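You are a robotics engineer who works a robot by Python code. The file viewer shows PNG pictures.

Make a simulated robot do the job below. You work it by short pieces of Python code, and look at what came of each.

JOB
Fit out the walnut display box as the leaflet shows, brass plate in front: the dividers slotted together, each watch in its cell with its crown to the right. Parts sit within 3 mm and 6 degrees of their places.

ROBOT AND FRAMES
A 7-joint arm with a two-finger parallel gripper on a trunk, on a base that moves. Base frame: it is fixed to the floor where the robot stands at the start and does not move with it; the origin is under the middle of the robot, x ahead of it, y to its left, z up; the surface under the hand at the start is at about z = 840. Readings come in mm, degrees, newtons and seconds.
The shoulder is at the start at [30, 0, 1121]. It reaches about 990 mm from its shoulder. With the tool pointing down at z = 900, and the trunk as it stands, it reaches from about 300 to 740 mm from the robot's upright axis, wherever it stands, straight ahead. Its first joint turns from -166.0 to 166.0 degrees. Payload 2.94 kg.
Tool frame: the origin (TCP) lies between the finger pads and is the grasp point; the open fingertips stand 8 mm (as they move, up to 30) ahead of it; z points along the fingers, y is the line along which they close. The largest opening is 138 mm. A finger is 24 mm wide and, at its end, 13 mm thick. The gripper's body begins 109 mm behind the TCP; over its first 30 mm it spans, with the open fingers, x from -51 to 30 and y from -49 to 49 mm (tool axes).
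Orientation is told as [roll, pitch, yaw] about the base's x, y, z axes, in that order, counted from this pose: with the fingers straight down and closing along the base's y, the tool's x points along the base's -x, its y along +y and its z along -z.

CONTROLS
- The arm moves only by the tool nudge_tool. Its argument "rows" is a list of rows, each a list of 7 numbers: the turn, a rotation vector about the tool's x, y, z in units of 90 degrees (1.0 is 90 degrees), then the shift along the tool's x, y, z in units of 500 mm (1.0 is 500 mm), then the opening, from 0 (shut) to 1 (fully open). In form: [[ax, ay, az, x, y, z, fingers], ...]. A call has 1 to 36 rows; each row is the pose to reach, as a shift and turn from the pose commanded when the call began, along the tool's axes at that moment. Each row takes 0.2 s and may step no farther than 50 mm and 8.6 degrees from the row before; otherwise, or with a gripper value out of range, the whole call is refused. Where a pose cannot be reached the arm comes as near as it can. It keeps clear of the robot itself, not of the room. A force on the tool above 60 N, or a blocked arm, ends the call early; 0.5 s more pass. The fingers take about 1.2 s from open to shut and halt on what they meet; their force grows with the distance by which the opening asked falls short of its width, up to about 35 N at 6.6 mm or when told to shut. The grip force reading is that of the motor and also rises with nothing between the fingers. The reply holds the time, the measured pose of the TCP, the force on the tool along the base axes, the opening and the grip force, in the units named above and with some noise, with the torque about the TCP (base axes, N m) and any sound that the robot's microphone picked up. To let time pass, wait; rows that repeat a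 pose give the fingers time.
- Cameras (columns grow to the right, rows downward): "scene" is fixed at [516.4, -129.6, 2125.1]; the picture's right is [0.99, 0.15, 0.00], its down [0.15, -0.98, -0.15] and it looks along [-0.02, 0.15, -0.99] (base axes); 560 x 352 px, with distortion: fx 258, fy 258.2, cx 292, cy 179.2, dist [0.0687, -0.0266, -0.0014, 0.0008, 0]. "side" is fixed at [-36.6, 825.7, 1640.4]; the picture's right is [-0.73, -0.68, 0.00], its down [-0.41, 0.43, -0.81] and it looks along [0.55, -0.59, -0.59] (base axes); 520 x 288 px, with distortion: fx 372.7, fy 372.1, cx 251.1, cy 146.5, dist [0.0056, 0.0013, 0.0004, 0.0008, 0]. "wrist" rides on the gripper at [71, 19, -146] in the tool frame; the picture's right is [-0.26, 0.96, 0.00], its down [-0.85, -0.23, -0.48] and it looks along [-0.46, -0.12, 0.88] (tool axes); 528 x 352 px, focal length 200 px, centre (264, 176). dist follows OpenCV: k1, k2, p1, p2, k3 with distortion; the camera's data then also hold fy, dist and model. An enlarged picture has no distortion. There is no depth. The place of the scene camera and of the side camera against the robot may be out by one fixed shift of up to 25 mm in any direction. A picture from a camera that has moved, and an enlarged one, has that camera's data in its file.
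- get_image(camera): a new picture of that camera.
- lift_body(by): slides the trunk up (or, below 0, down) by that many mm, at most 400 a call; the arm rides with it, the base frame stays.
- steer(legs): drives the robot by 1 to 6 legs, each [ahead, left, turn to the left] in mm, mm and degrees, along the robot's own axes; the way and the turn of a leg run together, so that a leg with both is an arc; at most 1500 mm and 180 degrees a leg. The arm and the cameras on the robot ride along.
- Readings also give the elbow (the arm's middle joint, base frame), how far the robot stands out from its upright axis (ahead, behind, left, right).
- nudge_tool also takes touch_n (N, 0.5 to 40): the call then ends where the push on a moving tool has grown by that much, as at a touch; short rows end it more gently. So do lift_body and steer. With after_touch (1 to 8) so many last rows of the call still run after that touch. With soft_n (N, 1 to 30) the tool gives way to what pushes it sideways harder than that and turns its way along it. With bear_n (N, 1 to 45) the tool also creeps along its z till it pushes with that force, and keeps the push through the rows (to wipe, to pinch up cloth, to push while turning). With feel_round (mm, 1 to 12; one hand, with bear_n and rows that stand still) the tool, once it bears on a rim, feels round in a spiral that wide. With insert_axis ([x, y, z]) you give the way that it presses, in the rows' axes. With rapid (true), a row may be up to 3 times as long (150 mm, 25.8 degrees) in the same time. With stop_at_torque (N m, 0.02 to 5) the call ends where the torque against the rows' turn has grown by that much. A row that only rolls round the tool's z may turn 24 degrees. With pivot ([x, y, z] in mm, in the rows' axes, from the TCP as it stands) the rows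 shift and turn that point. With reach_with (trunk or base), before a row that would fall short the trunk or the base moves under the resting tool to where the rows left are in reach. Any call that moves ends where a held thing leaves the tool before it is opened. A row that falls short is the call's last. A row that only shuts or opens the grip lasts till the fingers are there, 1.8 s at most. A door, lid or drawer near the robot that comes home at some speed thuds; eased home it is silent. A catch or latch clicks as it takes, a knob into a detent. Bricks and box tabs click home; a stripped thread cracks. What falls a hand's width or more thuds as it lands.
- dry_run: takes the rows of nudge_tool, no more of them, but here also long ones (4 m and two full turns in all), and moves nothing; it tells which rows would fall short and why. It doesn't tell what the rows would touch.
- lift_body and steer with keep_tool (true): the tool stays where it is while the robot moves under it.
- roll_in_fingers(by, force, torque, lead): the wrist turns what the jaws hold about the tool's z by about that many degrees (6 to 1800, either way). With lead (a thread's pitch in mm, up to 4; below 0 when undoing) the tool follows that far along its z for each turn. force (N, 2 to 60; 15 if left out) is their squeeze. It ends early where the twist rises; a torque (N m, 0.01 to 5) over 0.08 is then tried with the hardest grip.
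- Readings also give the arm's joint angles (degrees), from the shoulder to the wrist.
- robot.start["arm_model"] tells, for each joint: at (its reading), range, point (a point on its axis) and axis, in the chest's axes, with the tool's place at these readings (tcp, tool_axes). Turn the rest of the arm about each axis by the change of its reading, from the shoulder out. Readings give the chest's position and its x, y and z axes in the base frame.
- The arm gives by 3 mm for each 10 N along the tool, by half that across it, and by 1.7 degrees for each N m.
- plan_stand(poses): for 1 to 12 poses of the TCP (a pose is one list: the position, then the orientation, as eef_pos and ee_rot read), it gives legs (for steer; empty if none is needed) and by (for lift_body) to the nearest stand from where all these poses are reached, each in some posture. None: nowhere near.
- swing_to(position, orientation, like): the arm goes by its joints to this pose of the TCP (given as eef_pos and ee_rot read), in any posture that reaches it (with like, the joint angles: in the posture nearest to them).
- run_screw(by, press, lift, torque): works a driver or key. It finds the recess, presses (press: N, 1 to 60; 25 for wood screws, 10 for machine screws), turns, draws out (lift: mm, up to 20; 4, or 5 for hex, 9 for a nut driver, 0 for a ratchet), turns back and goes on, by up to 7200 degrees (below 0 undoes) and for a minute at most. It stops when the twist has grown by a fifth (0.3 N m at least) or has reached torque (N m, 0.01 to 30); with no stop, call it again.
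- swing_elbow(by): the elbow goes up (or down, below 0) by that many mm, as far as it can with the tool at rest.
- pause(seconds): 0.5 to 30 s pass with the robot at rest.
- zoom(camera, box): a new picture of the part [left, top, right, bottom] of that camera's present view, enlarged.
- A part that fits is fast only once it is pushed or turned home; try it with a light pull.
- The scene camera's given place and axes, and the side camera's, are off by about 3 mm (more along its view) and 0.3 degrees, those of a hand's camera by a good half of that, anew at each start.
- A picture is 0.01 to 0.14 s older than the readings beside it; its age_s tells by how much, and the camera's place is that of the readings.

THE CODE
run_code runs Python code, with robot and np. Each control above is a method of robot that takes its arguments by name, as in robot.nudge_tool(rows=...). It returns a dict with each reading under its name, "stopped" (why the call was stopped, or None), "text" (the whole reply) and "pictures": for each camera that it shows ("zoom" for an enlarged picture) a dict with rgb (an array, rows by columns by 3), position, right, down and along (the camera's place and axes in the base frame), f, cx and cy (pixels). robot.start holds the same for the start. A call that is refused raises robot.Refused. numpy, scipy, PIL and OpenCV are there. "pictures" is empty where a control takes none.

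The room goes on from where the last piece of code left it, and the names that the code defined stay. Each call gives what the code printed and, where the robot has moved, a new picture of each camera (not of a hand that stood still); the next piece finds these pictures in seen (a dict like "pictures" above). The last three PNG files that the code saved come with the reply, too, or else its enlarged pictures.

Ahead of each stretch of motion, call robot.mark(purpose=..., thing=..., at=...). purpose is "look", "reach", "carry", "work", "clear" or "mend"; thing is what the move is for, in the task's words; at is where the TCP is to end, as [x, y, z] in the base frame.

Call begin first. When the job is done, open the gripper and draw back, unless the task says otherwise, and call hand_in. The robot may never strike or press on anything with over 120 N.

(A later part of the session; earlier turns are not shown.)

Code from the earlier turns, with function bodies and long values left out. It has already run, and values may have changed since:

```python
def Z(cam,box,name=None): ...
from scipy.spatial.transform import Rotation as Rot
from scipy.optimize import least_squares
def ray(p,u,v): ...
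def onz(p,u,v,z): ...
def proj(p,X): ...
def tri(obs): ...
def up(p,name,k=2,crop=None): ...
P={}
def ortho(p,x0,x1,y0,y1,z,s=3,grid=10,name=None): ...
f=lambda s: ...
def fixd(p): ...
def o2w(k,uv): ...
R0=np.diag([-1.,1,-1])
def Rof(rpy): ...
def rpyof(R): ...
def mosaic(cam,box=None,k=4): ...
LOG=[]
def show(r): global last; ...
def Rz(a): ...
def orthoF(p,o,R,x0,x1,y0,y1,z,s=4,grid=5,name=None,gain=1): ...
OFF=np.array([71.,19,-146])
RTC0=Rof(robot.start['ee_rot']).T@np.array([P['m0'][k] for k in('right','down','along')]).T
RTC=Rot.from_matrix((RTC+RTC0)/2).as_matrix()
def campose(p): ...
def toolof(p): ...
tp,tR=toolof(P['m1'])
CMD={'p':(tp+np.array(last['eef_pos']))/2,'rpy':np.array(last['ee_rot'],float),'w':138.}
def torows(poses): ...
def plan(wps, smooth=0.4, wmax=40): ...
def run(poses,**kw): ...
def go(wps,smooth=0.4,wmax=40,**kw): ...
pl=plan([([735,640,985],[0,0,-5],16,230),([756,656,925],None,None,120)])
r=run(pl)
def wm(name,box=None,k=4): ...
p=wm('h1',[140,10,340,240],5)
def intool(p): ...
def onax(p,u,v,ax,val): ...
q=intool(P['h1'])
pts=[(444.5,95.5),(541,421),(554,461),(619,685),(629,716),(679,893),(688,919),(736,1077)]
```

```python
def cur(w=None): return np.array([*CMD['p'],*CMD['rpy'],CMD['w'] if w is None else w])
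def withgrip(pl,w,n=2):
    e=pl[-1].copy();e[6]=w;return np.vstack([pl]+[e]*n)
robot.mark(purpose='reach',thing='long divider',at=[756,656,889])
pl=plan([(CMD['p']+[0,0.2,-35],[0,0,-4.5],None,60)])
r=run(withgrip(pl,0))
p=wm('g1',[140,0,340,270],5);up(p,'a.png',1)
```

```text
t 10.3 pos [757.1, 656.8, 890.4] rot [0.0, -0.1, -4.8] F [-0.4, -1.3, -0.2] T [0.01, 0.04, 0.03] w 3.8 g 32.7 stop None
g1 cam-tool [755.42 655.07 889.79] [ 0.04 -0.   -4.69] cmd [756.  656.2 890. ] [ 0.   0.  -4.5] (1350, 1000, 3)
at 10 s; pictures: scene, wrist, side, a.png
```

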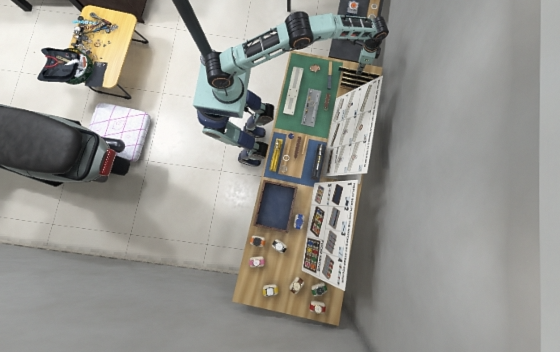

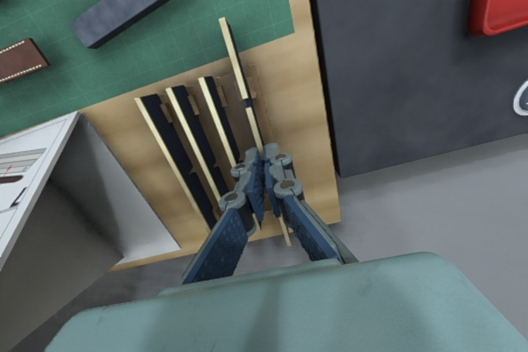

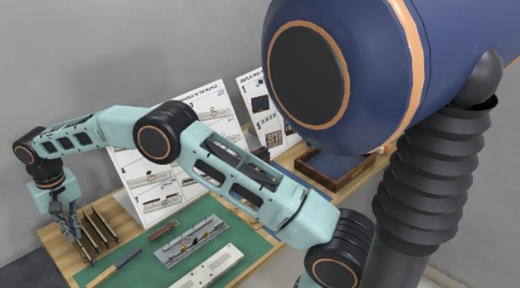

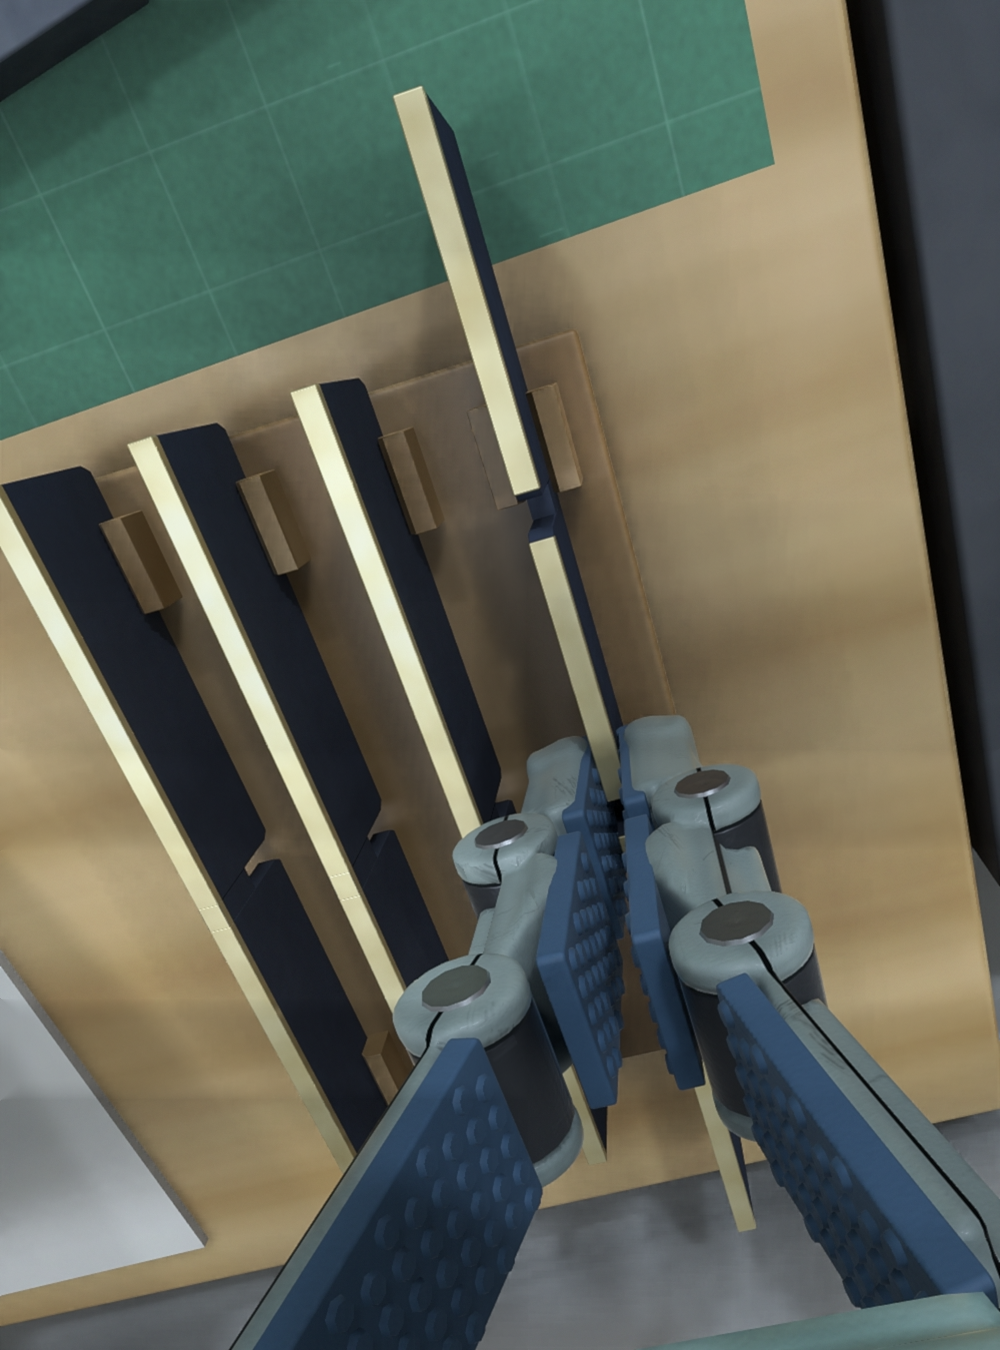

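```python
robot.mark(purpose='carry',thing='long divider',at=[440,-91,892])
p0=CMD['p'].copy()
pl=plan([(p0+[0,0,45],None,None,80),(p0+[-25,-5,85],None,None,180),([570,590,1000],[0,0,-8],None,230),([450,-50,985],[0,0,-90],None,230),([440,-90,960],[0,0,-93.1],None,150),([440,-90,930],None,None,80)])
print(len(pl),robot.dry_run(rows=torows(pl))['text'])
r=run(pl)
p=wm('b1',[90,0,420,280],5);up(p,'a.png',1)
```

```text
28 every row is in reach
t 16.4 pos [440.4, -90.1, 929.2] rot [0.0, -0.2, -93.3] F [0.3, 0.1, -0.3] T [0.02, 0.01, -0.01] w 3.8 g 32.7 stop None
b1 cam-tool [440.49 -90.14 929.03] [ -0.01  -0.18 -93.06] cmd [440. -90. 930.] [  0.    0.  -93.1] (1400, 1650, 3)
at 16 s; pictures: scene, wrist, side, a.png
```

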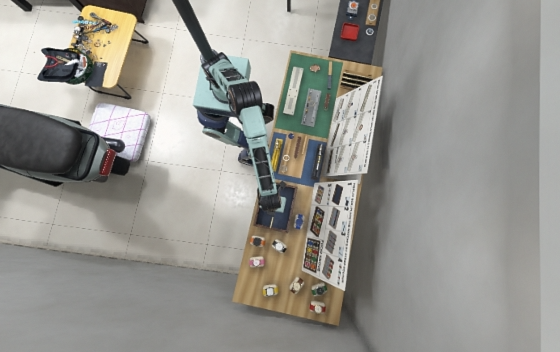

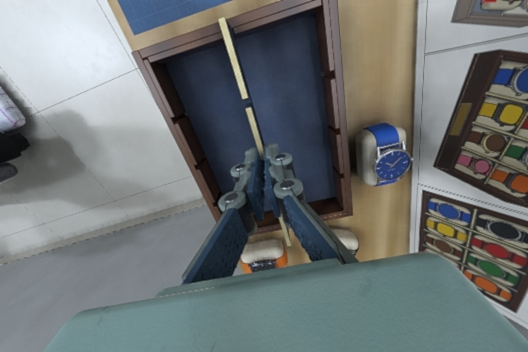

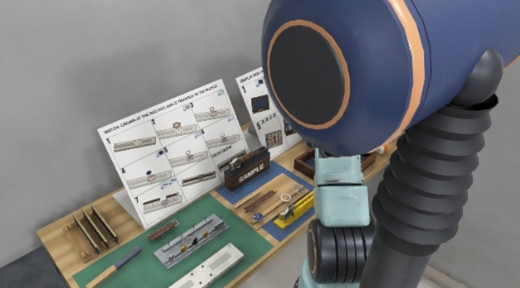

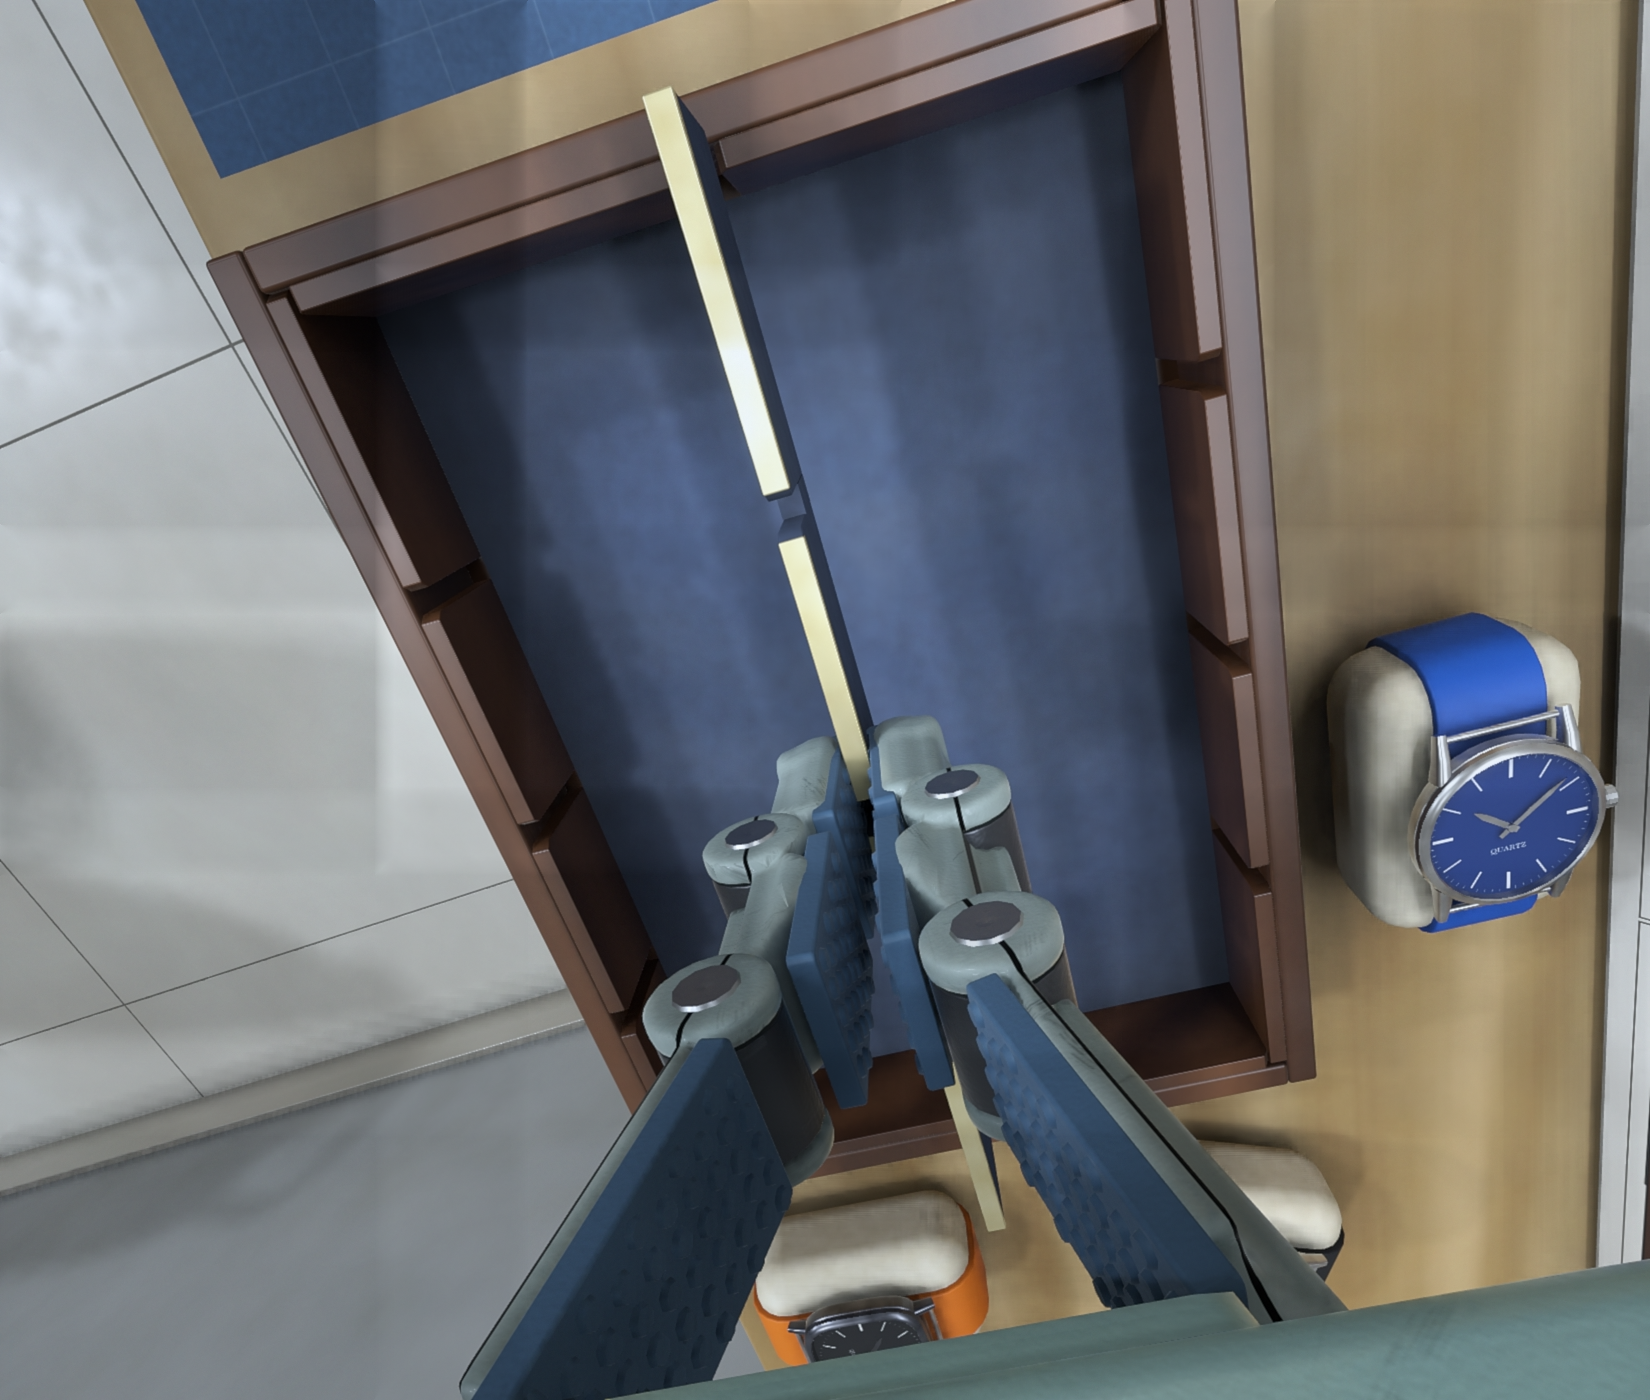

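```python
def pnp(p,X,uv,t0,R_0,prior=0):
    X=np.array(X,float);uv=np.array(uv,float)
    def f(v):
        R=Rot.from_rotvec(v[3:],degrees=True).as_matrix()@R_0
        return np.concatenate([(proj(p,X@R.T+v[:3])-uv).ravel(),prior*v[3:5]])
    r=least_squares(f,[*t0,0,0,0],loss='soft_l1')
    return r.x[:3],Rot.from_rotvec(r.x[3:],degrees=True).as_matrix()@R_0,r.fun[:-2].reshape(-1,2)
def eul(R): return Rot.from_matrix(R).as_euler('xyz',degrees=True)
obs=[((-84,112,0),(206,263)),((84,-112,0),(1316,1078)),((74,55.4,0),(1201,352)),((74,48.6,0),(1205,398)),((74,3.4,0),(1229,641)),((74,-3.4,0),(1233,676)),((74,-48.6,0),(1254,867)),((74,-55.4,0),(1256,895)),
((-74,55.4,0),(423,583)),((-74,48.6,0),(440,621)),((-74,3.4,0),(537,820)),((-74,-3.4,0),(550,850)),((-74,-48.6,0),(624,1011)),((74,-102,-32),(1229,982)),((74,102,-32),(1123,69)),((-74,102,-32),(379,316)),((3.4,102,0),(725,164))]
p=P['b1']
bt,bR,e=pnp(p,[o[0] for o in obs],[o[1] for o in obs],[440,-91,878],Rz(-3.3));print(bt,eul(bR));print(e.T)
# divider, top face
dobs=[((-105.2,2,0),(671,87)),((-105.2,-2,0),(643,96)),((-55.6,2,0),(790,489)),((-55.6,-2,0),(765,495)),((-48.4,2,0),(804,538)),((-48.4,-2,0),(779,544)),((105.2,2,0),(1005,1228)),((105.2,-2,0),(988,1231))]
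tp,tR=toolof(p)
dt,dR,e=pnp(p,[o[0] for o in dobs],[o[1] for o in dobs],tp-[0,0,13],tR@R0,prior=5);print(dt,eul(dR),tR.T@(dt-tp));print(e.T)
for x in(-105.2,105.2): print('bottom end in box',bR.T@(dR@[x,0,-30]+dt-bt))
orthoF(p,bt,bR,-95,95,-125,125,0,5,5,'a.png',1.5)
up(p,'b.png',5,[600,60,800,240])
```

```text
[439.88 -92.15 879.4 ] [-0.26 -0.13 -3.11]
[[ 3.95  0.    0.25  0.5   1.33  0.62 -0.88 -0.26 -0.4  -1.11 -1.78 -1.87  1.42  1.85 -1.63 -2.19  0.89]
 [ 0.9  -0.24  2.18 -1.68  1.54 -0.83  1.64 -0.35 -0.64 -4.19  0.49 -2.2   0.22 -0.73 -0.31 -0.02  3.37]]
[440.69 -90.9  915.25] [ -0.01  -0.07 -93.03] [-0.71  0.24 13.78]
[[ 1.41 -0.16 -0.24 -0.7  -0.11 -0.07  0.43 -0.1 ]
 [-0.65  0.74 -0.38  1.09 -0.97  0.18 -0.11  0.24]]
bottom end in box [  0.6  106.42   6.2 ]
bottom end in box [   0.91 -103.98    5.51]
at 16 s; pictures: a.png, b.png
```

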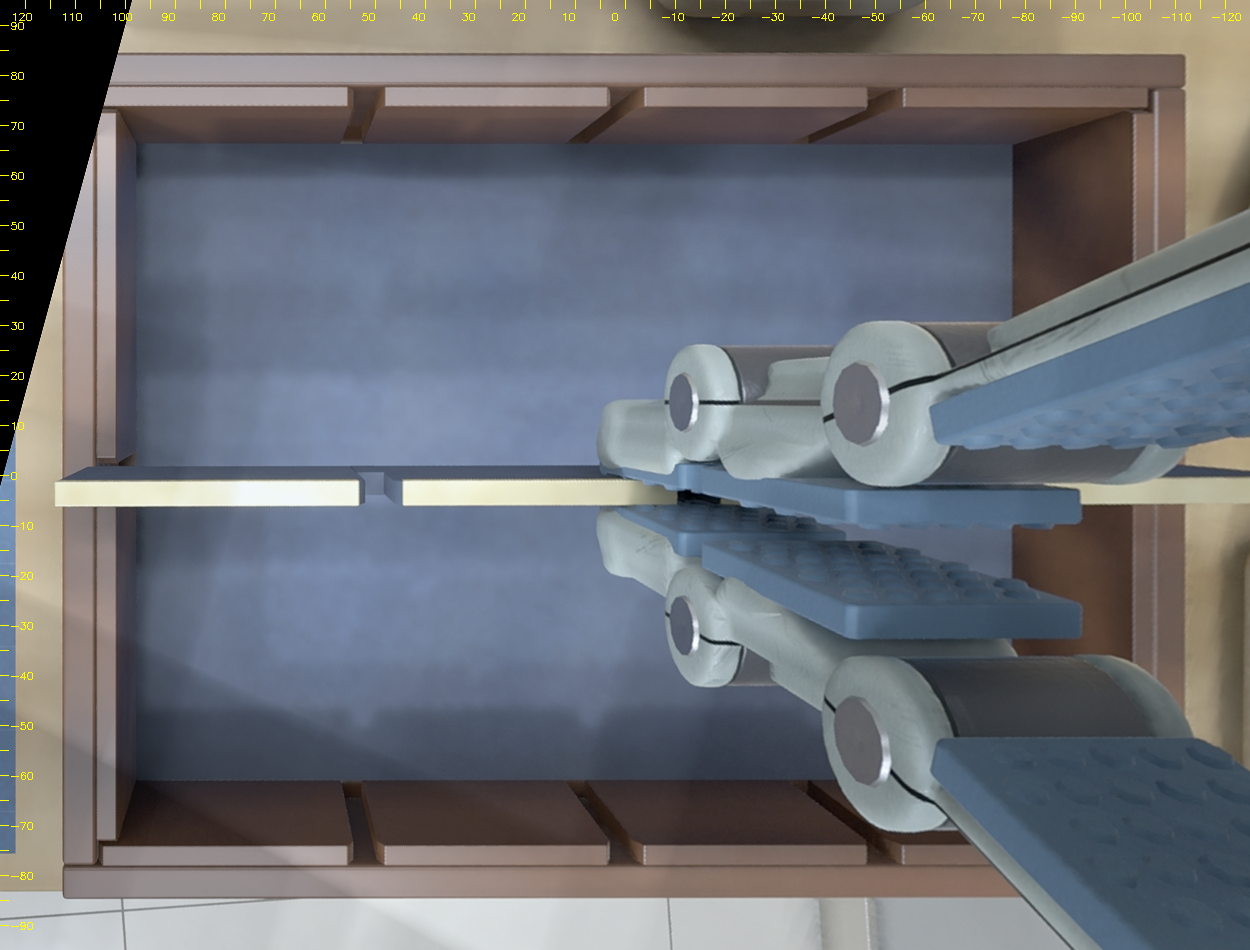

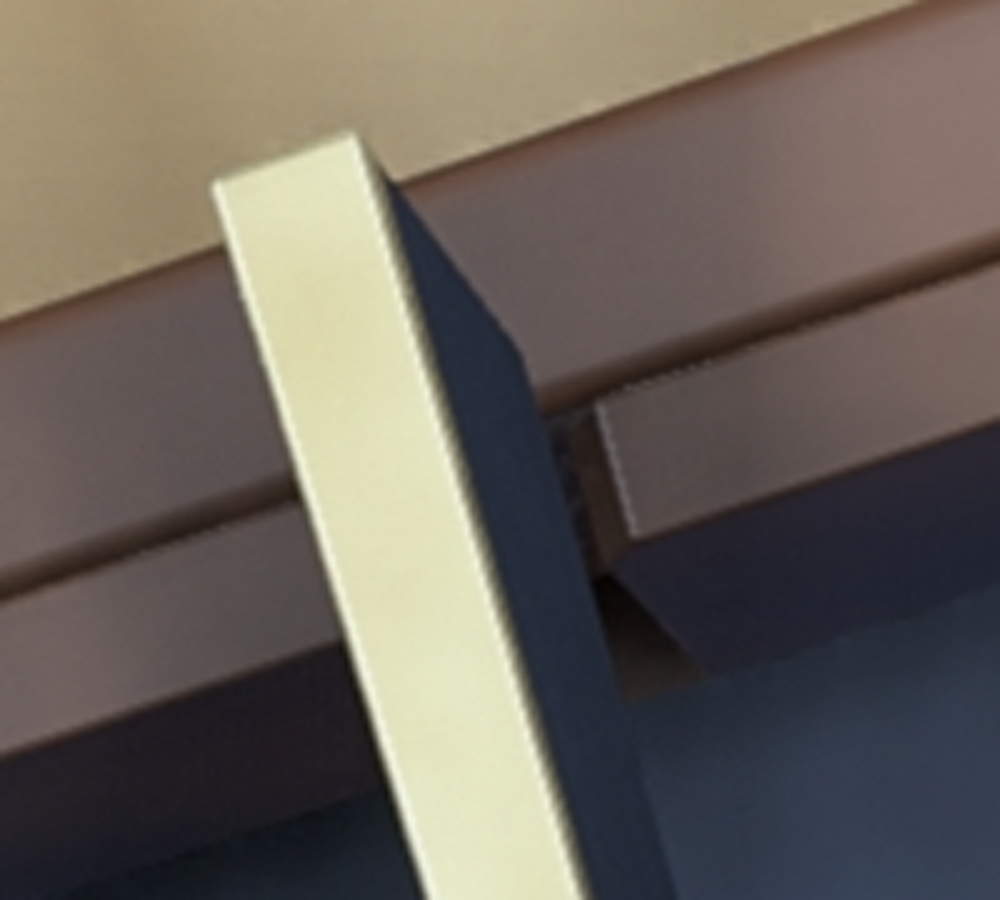

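```python
p0=CMD['p'].copy();d=bR@[-0.75,-1.2,0];d[2]=0
LONGXY=(p0+d)[:2]
r=go([(p0+d+[0,0,-2],[0,0,-93.18],None,10),(p0+d+[0,0,-12],None,None,15),(p0+d+[0,0,-34],None,None,25),(p0+d+[0,0,-39.5],None,None,10)],smooth=0.2,touch_n=4)
p=wm('b2',[90,0,420,280],4);up(p,'a.png',1)
```

```text
t 19.7 pos [440.0, -89.4, 891.9] rot [0.0, -0.1, -93.3] F [-0.2, -0.3, 0.5] T [0.04, -0.01, -0.05] w 3.8 g 33.0 stop stopped in row 13: the force on the tool changed by as much as was asked; the commanded pose now lies on the row's line, as far along as the tool got
t: 19.7
eef_pos: [440.0, -89.4, 891.9]
ee_rot: [0.0, -0.1, -93.3]
force: [-0.2, -0.3, 0.5]
torque: [0.04, -0.01, -0.05]
gripper_width: 3.8
grasp_force: 33.0
joint angles: [46.5, 48.1, -20.7, 80.3, 18.6, 55.0, 21.9]
elbow: [331.2, 196.5, 1337.1]
joints allow a turn about the tool's z of: [170.0, -240.0]
trunk travel left (down, up): [-342.0, 112.0]
robot x, y, heading: [108.5, 410.4, 0.5]
stands out: [376.0, 283.0, 283.0, 557.0]
chest position: [110.1, 412.7, 1121.6]
chest axes: [[1.0, 0.0062, 0.0], [-0.0062, 1.0, 0.0], [0.0, 0.0, 1.0]]
stopped in row 13: the force on the tool changed by as much as was asked; the commanded pose now lies on the row's line, as far along as the tool got
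b2 cam-tool [439.95 -91.41 891.69] [ -0.11  -0.12 -93.22] cmd [440.  -89.4 891.9] [  0.   -0.1 -93.3] (1120, 1320, 3)
at 20 s; pictures: scene, wrist, side, a.png
```

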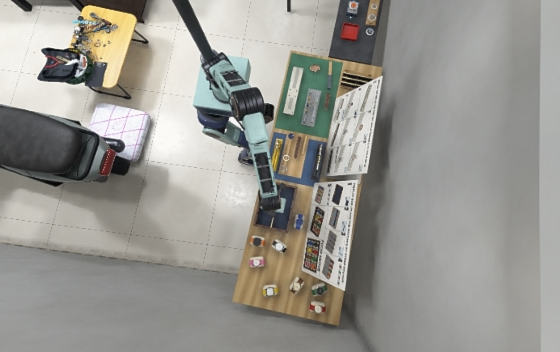

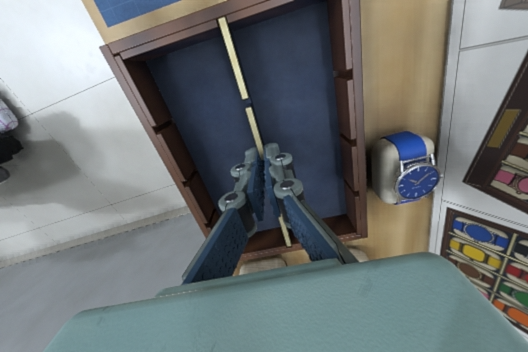

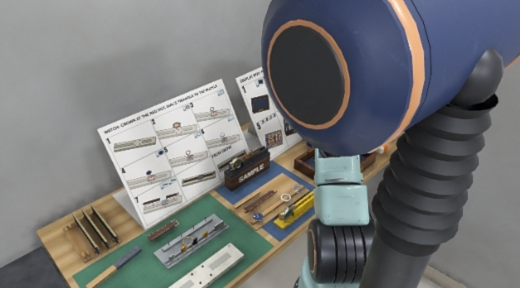

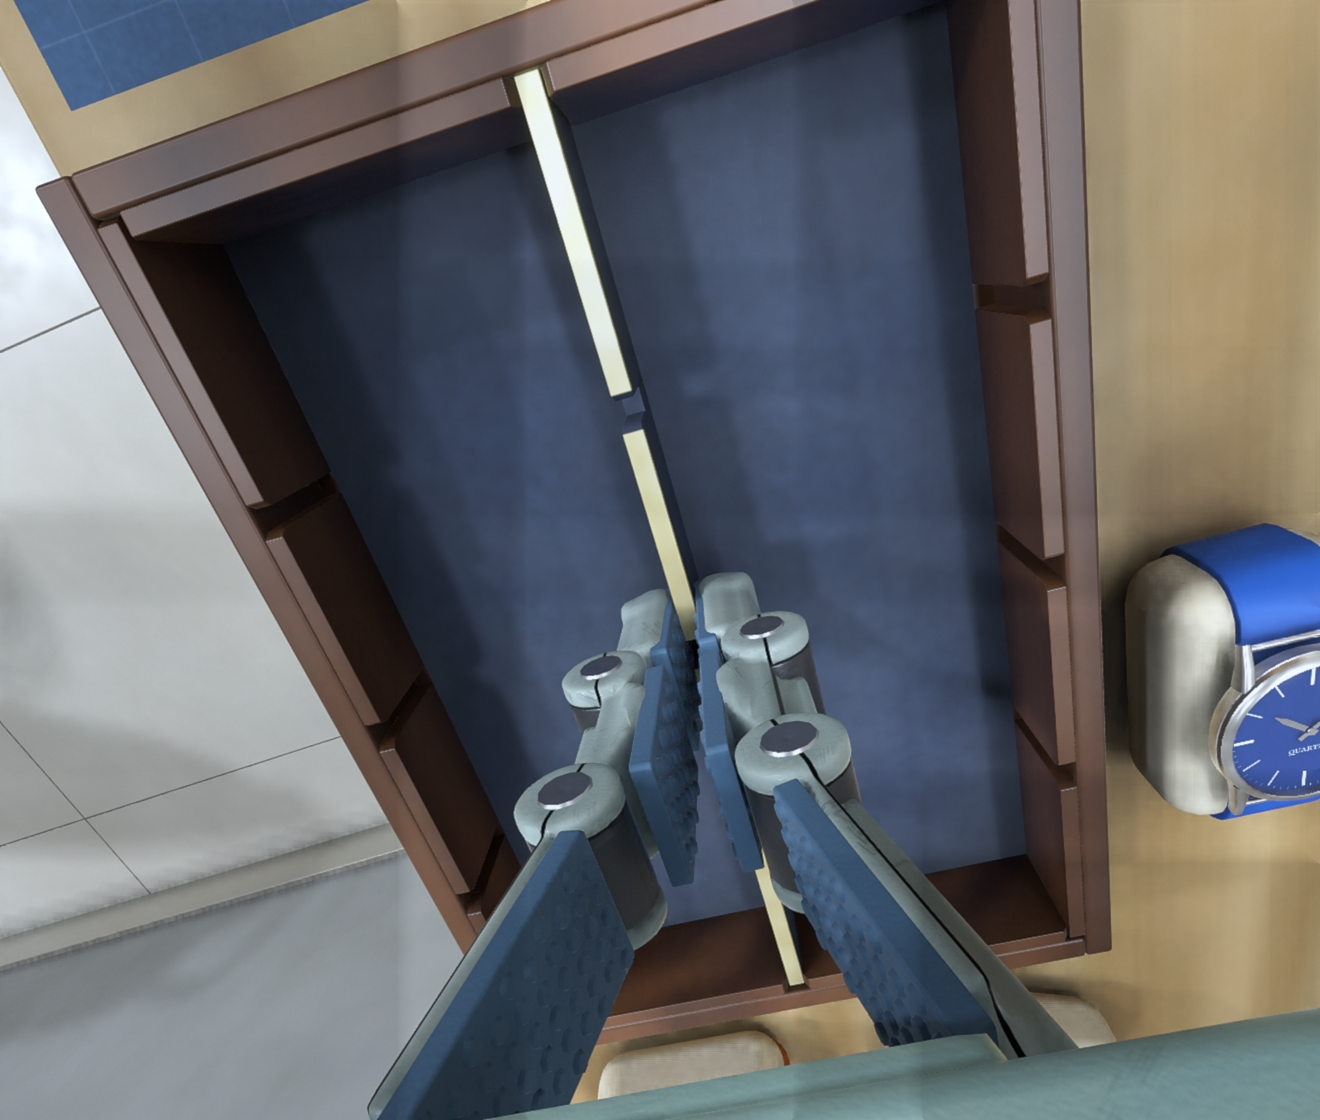

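```python
CMD.update(p=np.array([*LONGXY,892.0]),rpy=np.array([0,0,-93.18]))
RK=Rz(-4.5)
SG=[np.array([756,656.2,890])+RK@[-19,-26*i,0] for i in(1,2,3)]
robot.mark(purpose='clear',thing='long divider',at=[*map(float,LONGXY),892])
r=run([cur(15)])
robot.mark(purpose='reach',thing='first short divider',at=SG[0].tolist())
p0=CMD['p'].copy()
pl=plan([(p0+[0,0,40],None,None,100),(p0+[5,25,90],[0,0,-90],None,200),([580,560,990],[0,0,-8],None,235),(SG[0]+[-15,0,70],[0,0,-4.5],None,220),(SG[0]+[0,0,30],None,None,110)])
print(len(pl),robot.dry_run(rows=torows(pl))['text'])
r=run(pl)
p=wm('h2',[160,40,340,250],5);up(p,'a.png',1)
P['s2']=Z('scene',[228,176,322,235]);up(P['s2'],'b.png',2)
```

```text
t 20.3 pos [440.0, -89.3, 891.7] rot [0.0, -0.1, -93.3] F [-0.3, 0.4, -0.2] T [-0.02, 0.03, -0.01] w 14.8 g 0.1 stop None
25 every row is in reach
t 25.8 pos [733.9, 632.8, 918.2] rot [-0.1, 0.0, -4.6] F [0.2, -0.1, 0.9] T [-0.03, 0.0, 0.03] w 14.8 g 0.1 stop None
h2 cam-tool [733.62 631.79 918.41] [-0.19  0.13 -4.53] cmd [735.02 631.77 920.  ] [ 0.   0.  -4.5] (1050, 900, 3)
at 26 s; pictures: scene, wrist, side, a.png, b.png
```

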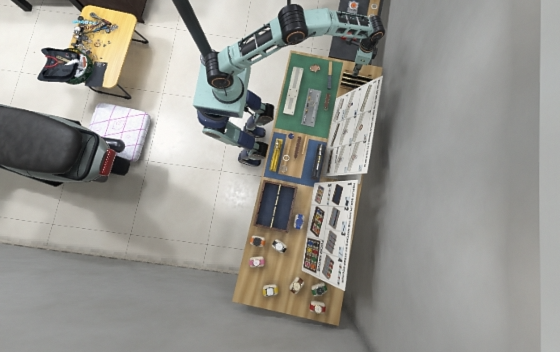

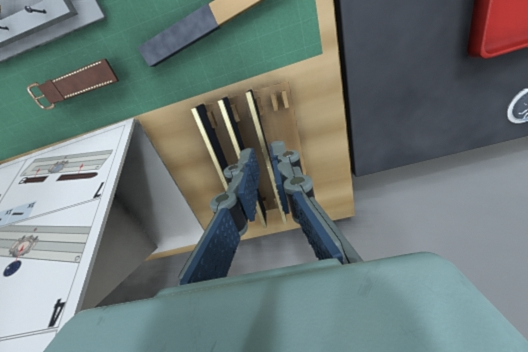

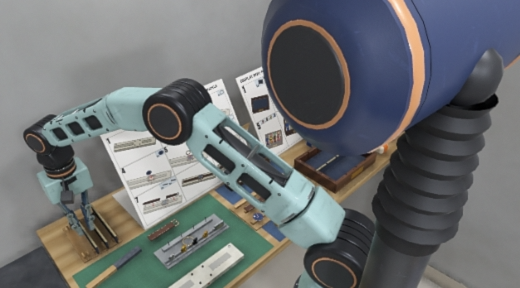

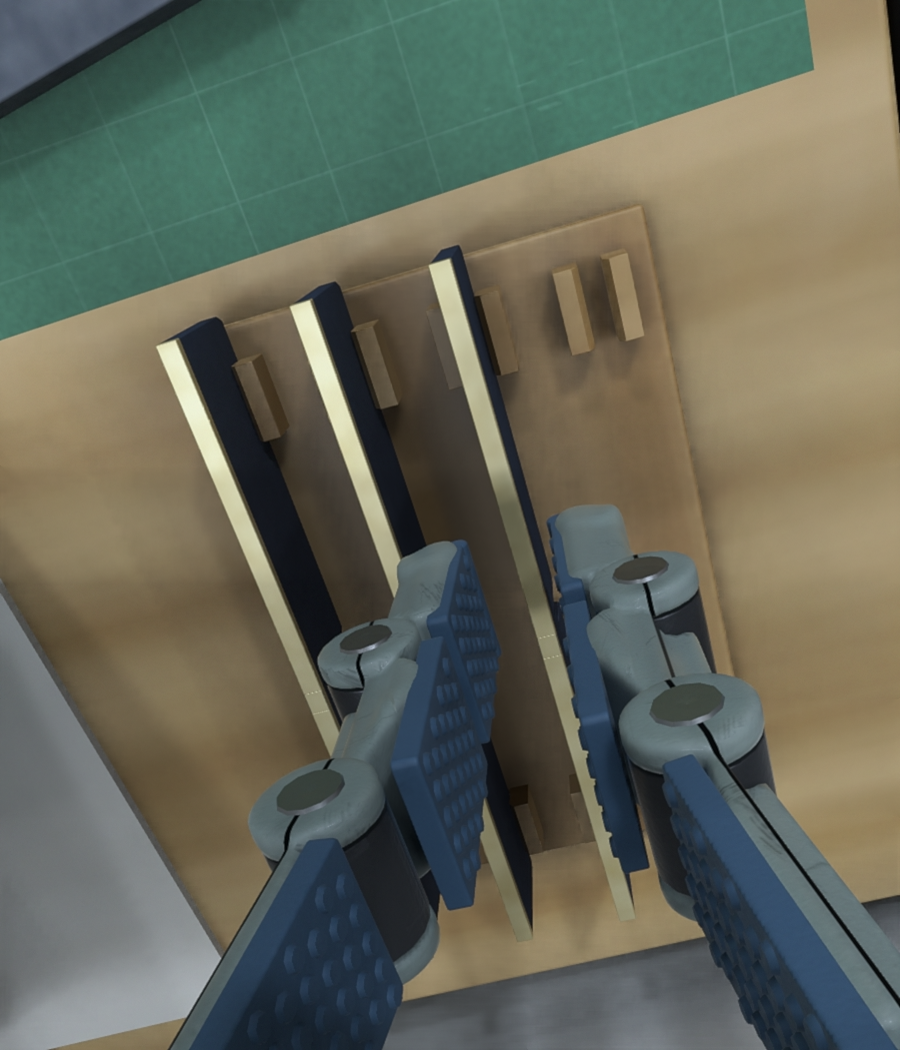

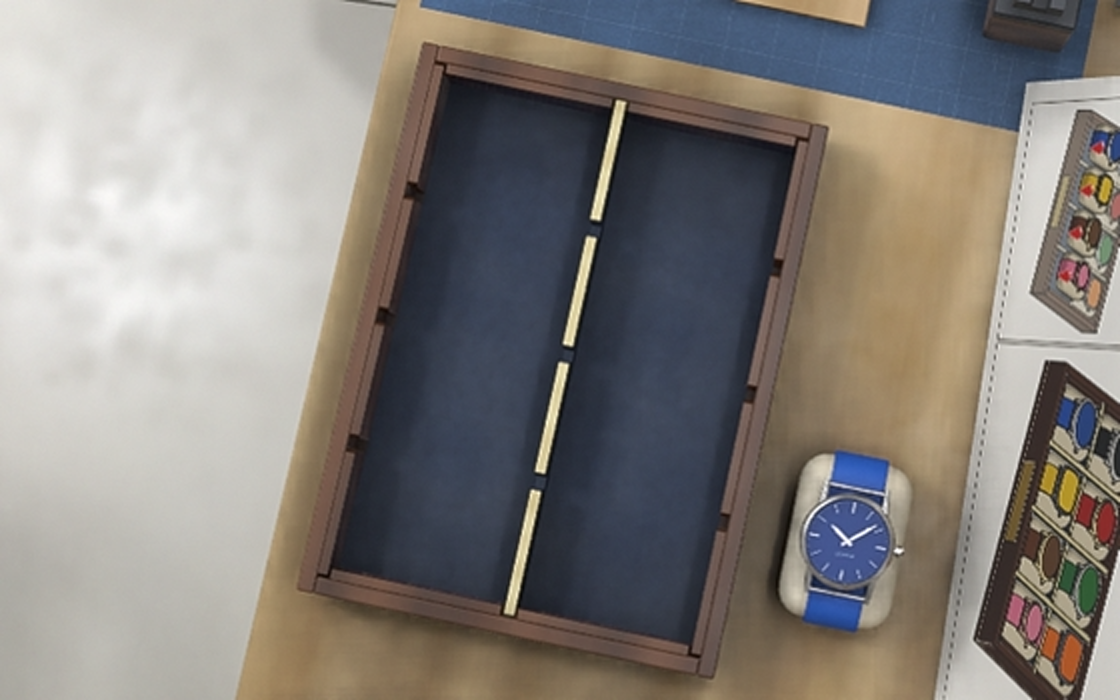

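```python
def shortfit(p,pts,z0=13,L=77.2):
    tp,tR=toolof(p)
    X=[(-L,-2,0),(-L,2,0),(L,-2,0),(L,2,0)]
    def f(v):
        R=tR@R0@Rz(v[3]);return (proj(p,np.array(X)@R.T+v[:3])-np.array(pts)).ravel()
    r=least_squares(f,[*(tp+tR@[-19,0,z0]),0]);print('in tool',tR.T@(r.x[:3]-tp),'dyaw',r.x[3],'res',r.fun)
    return r.x[:3],tR@R0@Rz(r.x[3]),tR.T@(r.x[:3]-tp),r.x[3]
dt,dR,it,dy=shortfit(P['h2'],[(429,266),(451,259),(620,920),(635,918)],43)
assert abs(it[1])<2 and abs(dy)<1 and abs(it[2]-43)<3
robot.mark(purpose='reach',thing='first short divider',at=SG[0].tolist())
g=CMD['p']+Rof(CMD['rpy'])@[0,it[1]-0.24,it[2]-14]
r=run(withgrip(plan([(g,[0,0,-4.5+dy],None,60)]),0))
print(g-SG[0])
BXC=np.array([*LONGXY,0.]);BR=Rz(-3.18)
def carry_short(yb,name,corr=(0,0,0)):
    tgt=BXC+BR@[-20,yb,0]+[0,0,930]+np.array(corr)
    robot.mark(purpose='carry',thing=name,at=[float(tgt[0]),float(tgt[1]),892])
    p0=CMD['p'].copy()
    pl=plan([(p0+[0,0,42],None,None,80),(p0+[-25,-3,82],None,None,180),([570,min(570,p0[1]-25),1000],None,None,230),(tgt+[10,40,58],[0,0,-3.18],None,230),(tgt+[0,0,30],None,None,150),(tgt,None,None,80)])
    t=robot.dry_run(rows=torows(pl))['text'];assert t=='every row is in reach',t
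    return run(pl)
assert 2.5<r['gripper_width']<5
r=carry_short(-52,'first short divider')
p=wm('b3',[150,0,460,270],5);up(p,'a.png',1)
```

```text
in tool [-21.1    0.42  41.87] dyaw -0.1131409574891157 res [ 0.01 -0.27 -0.01  0.28 -0.5   0.63  0.5  -0.63]
t 28.0 pos [735.8, 633.4, 892.0] rot [-0.1, 0.0, -4.6] F [0.2, -0.4, 1.2] T [-0.01, -0.06, 0.01] w 3.9 g 32.6 stop None
[0.01 0.18 2.13]
t 34.0 pos [416.4, -142.2, 930.3] rot [-0.1, 0.2, -2.9] F [0.1, -0.9, -0.4] T [0.01, 0.0, 0.03] w 3.9 g 32.4 stop None
b3 cam-tool [ 415.76 -142.61  929.71] [-0.06  0.17 -2.99] cmd [ 416.33 -141.97  930.  ] [ 0.    0.   -3.18] (1350, 1550, 3)
at 34 s; pictures: scene, wrist, side, a.png
```

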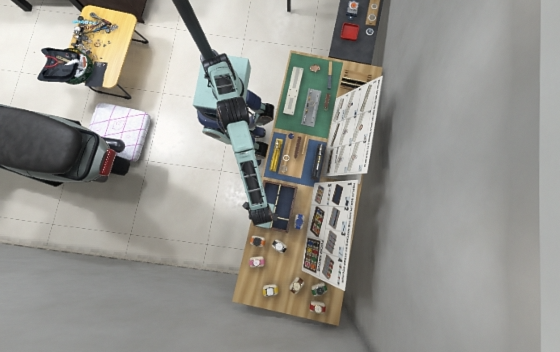

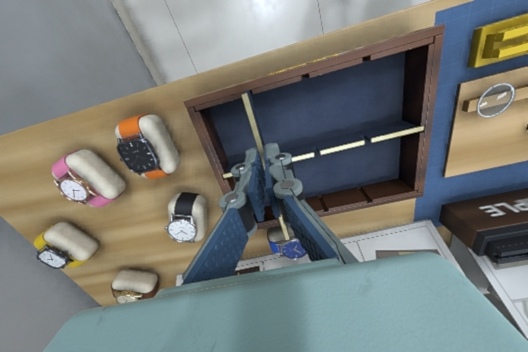

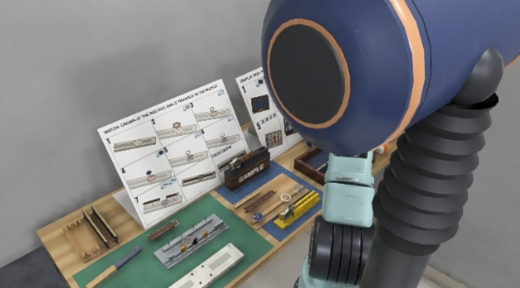

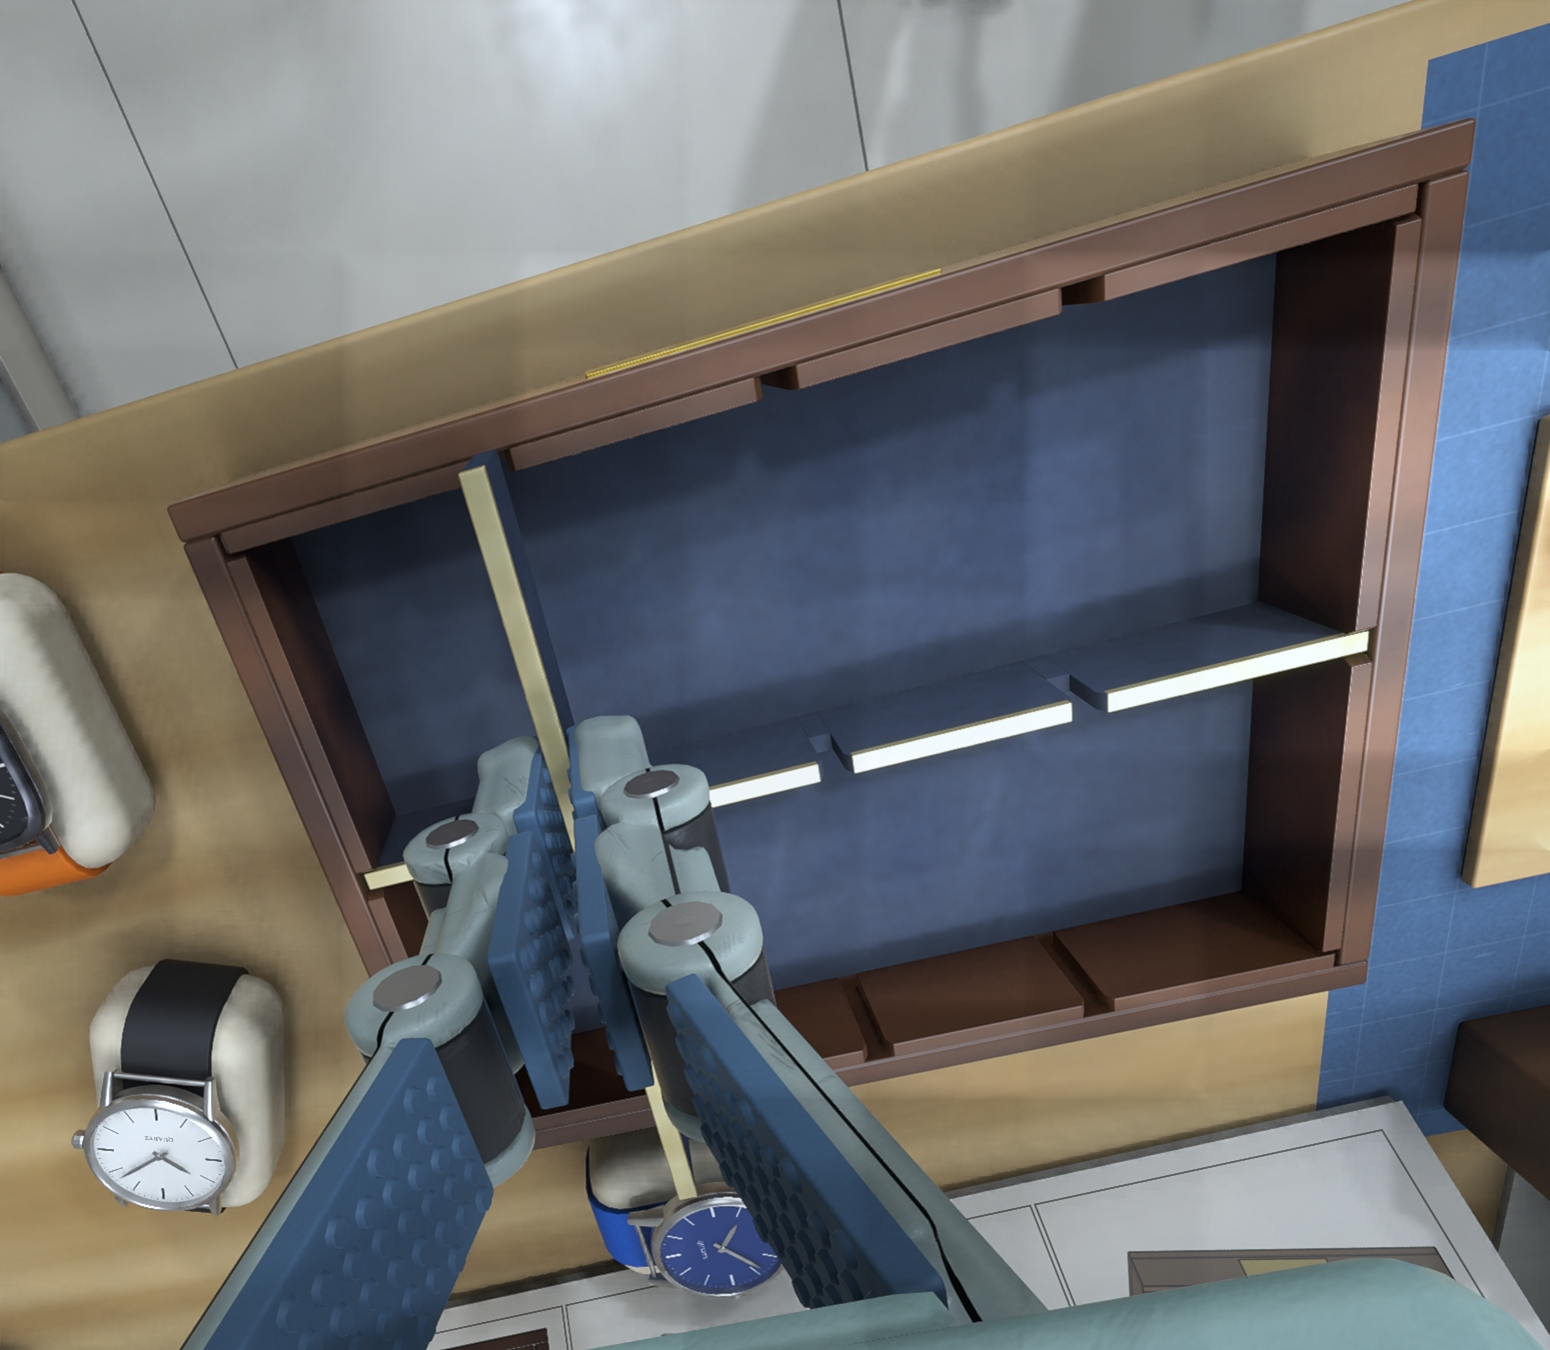

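```python
obs=[((-84,-112,0),(167,509)),((-84,112,0),(1475,119)),((84,112,0),(1365,982)),((-74,-48.3,0),(515,470)),((-74,-3.7,0),(757,402)),((-74,3.7,0),(800,390)),((-74,48.3,0),(1059,315)),((-74,55.7,0),(1105,301)),
((74,-3.7,0),(863,1050)),((74,3.7,0),(892,1044)),((74,48.3,0),(1084,1005)),((74,55.7,0),(1116,998)),((74,102,-32),(1243,891))]
lo=[((-2,-3.6,-2),(818,764)),((2,-3.6,-2),(820,781)),((-2,3.6,-2),(853,755)),((2,3.6,-2),(855,772)),((-2,48.4,-2),(1071,702)),((2,48.4,-2),(1071,720)),((-2,55.6,-2),(1108,693)),((2,55.6,-2),(1108,712))]
p=P['b3']
bt,bR,e=pnp(p,[o[0] for o in obs],[o[1] for o in obs],[440,-91,878],Rz(-3.3));print(bt,eul(bR));print(e.T)
def inframe(p,o,R):
    q=dict(p);q['position']=R.T@(np.array(p['position'])-o)
    for k in('right','down','along'): q[k]=R.T@np.array(p[k])
    return q
print(np.array([onz(inframe(p,bt,bR),*u,-2)-X for X,u in lo]).T)
dt,dR,it,dy=shortfit(p,[(459,474),(485,466),(680,1199),(697,1196)])
for x in(-77.2,77.2): print('bottom end in box',bR.T@(dR@[x,0,-30]+dt-bt))
orthoF(p,bt,bR,-95,95,-125,125,0,4,5,'a.png',1.5)
```

```text
[439.54 -92.1  880.19] [ 0.27 -0.08 -3.16]
[[ 3.46  0.01  0.42 -0.44 -0.07 -1.33  1.12  0.21 -0.18  1.4  -1.12 -0.8  -0.7 ]
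 [ 1.64  2.41  0.35  1.17 -1.09 -1.19 -1.99 -1.06  0.17 -0.04  0.48  0.92 -1.42]]
[[-0.16 -0.21 -0.29 -0.35 -0.39 -0.45 -0.41 -0.26]
 [ 0.55  0.4   0.73  0.64  0.33  0.21  0.43  0.37]
 [ 0.    0.    0.    0.    0.    0.    0.    0.  ]]
in tool [-19.22   0.43  14.6 ] dyaw 0.06765386864808337 res [ 0.23 -0.21 -0.23  0.2  -0.41  0.25  0.41 -0.24]
bottom end in box [-79.06 -51.59   5.45]
bottom end in box [ 75.34 -50.96   4.76]
at 34 s; pictures: a.png
```

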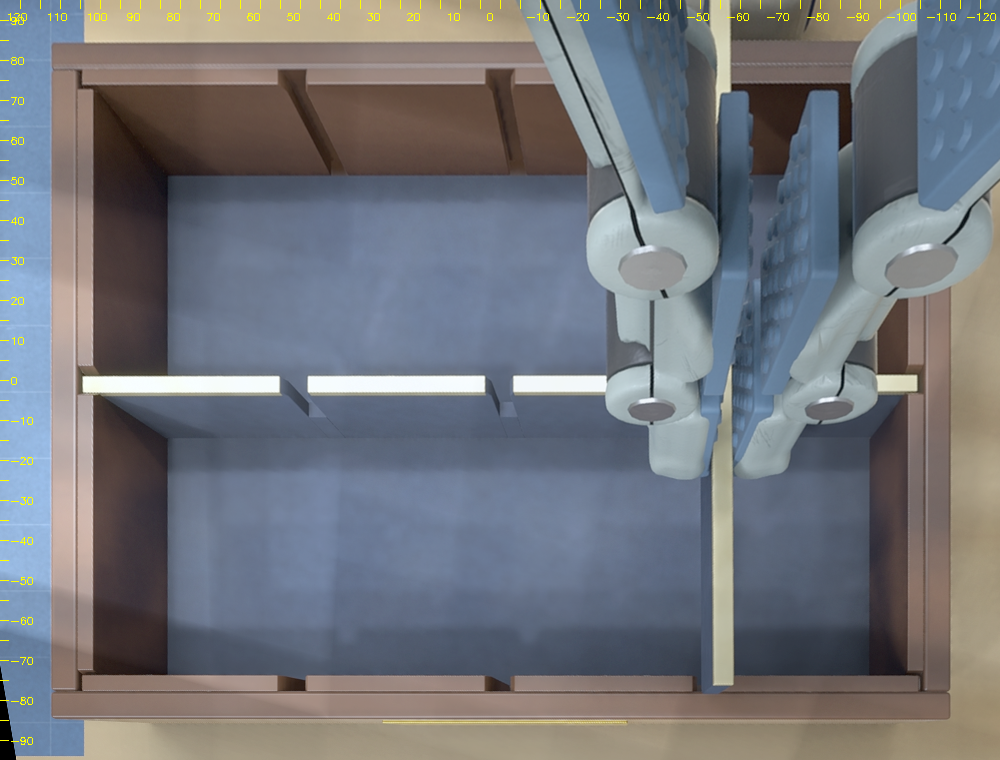

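```python
def insert(d,dyaw,depth,touch=5):
    p0=CMD['p'].copy();d=BR@[d[0],d[1],0];rpy=CMD['rpy']+[0,0,dyaw]
    r=robot.nudge_tool(rows=torows(plan([(p0+d+[0,0,-2],rpy,None,10),(p0+d+[0,0,-12],None,None,15),(p0+d+[0,0,4-depth],None,None,25),(p0+d+[0,0,-depth-2.5],None,None,10)],smooth=0.2)),touch_n=touch);show(r)
    tp,tR=toolof(robot.get_image(camera='wrist')['pictures']['wrist'])
    z=(tp[2]+r['eef_pos'][2])/2 if r['stopped'] else p0[2]-depth-2.5
    CMD.update(p=np.array([*(p0+d)[:2],z]),rpy=rpy);print('went down',p0[2]-z,'of',depth,'cam',tp,'cmd',CMD['p'])
    if 'sound' in r['text']: print(r['text'])
    return r
r=insert((1.8,-0.6),-0.23,37.1)
p=wm('b4',[150,0,460,270],3);up(p,'a.png',1)
```

```text
t 37.0 pos [418.5, -140.9, 893.2] rot [0.0, 0.1, -3.5] F [0.0, 0.3, 4.3] T [0.02, 0.07, -0.01] w 3.9 g 32.3 stop None
went down 39.60000000000002 of 37.1 cam [ 418.28 -143.84  892.83] cmd [ 418.1  -142.67  890.4 ]
b4 cam-tool [ 418.28 -143.84  892.83] [-0.12  0.09 -3.46] cmd [ 418.1  -142.67  890.4 ] [ 0.    0.   -3.41] (810, 930, 3)
at 37 s; pictures: scene, wrist, side, a.png
```

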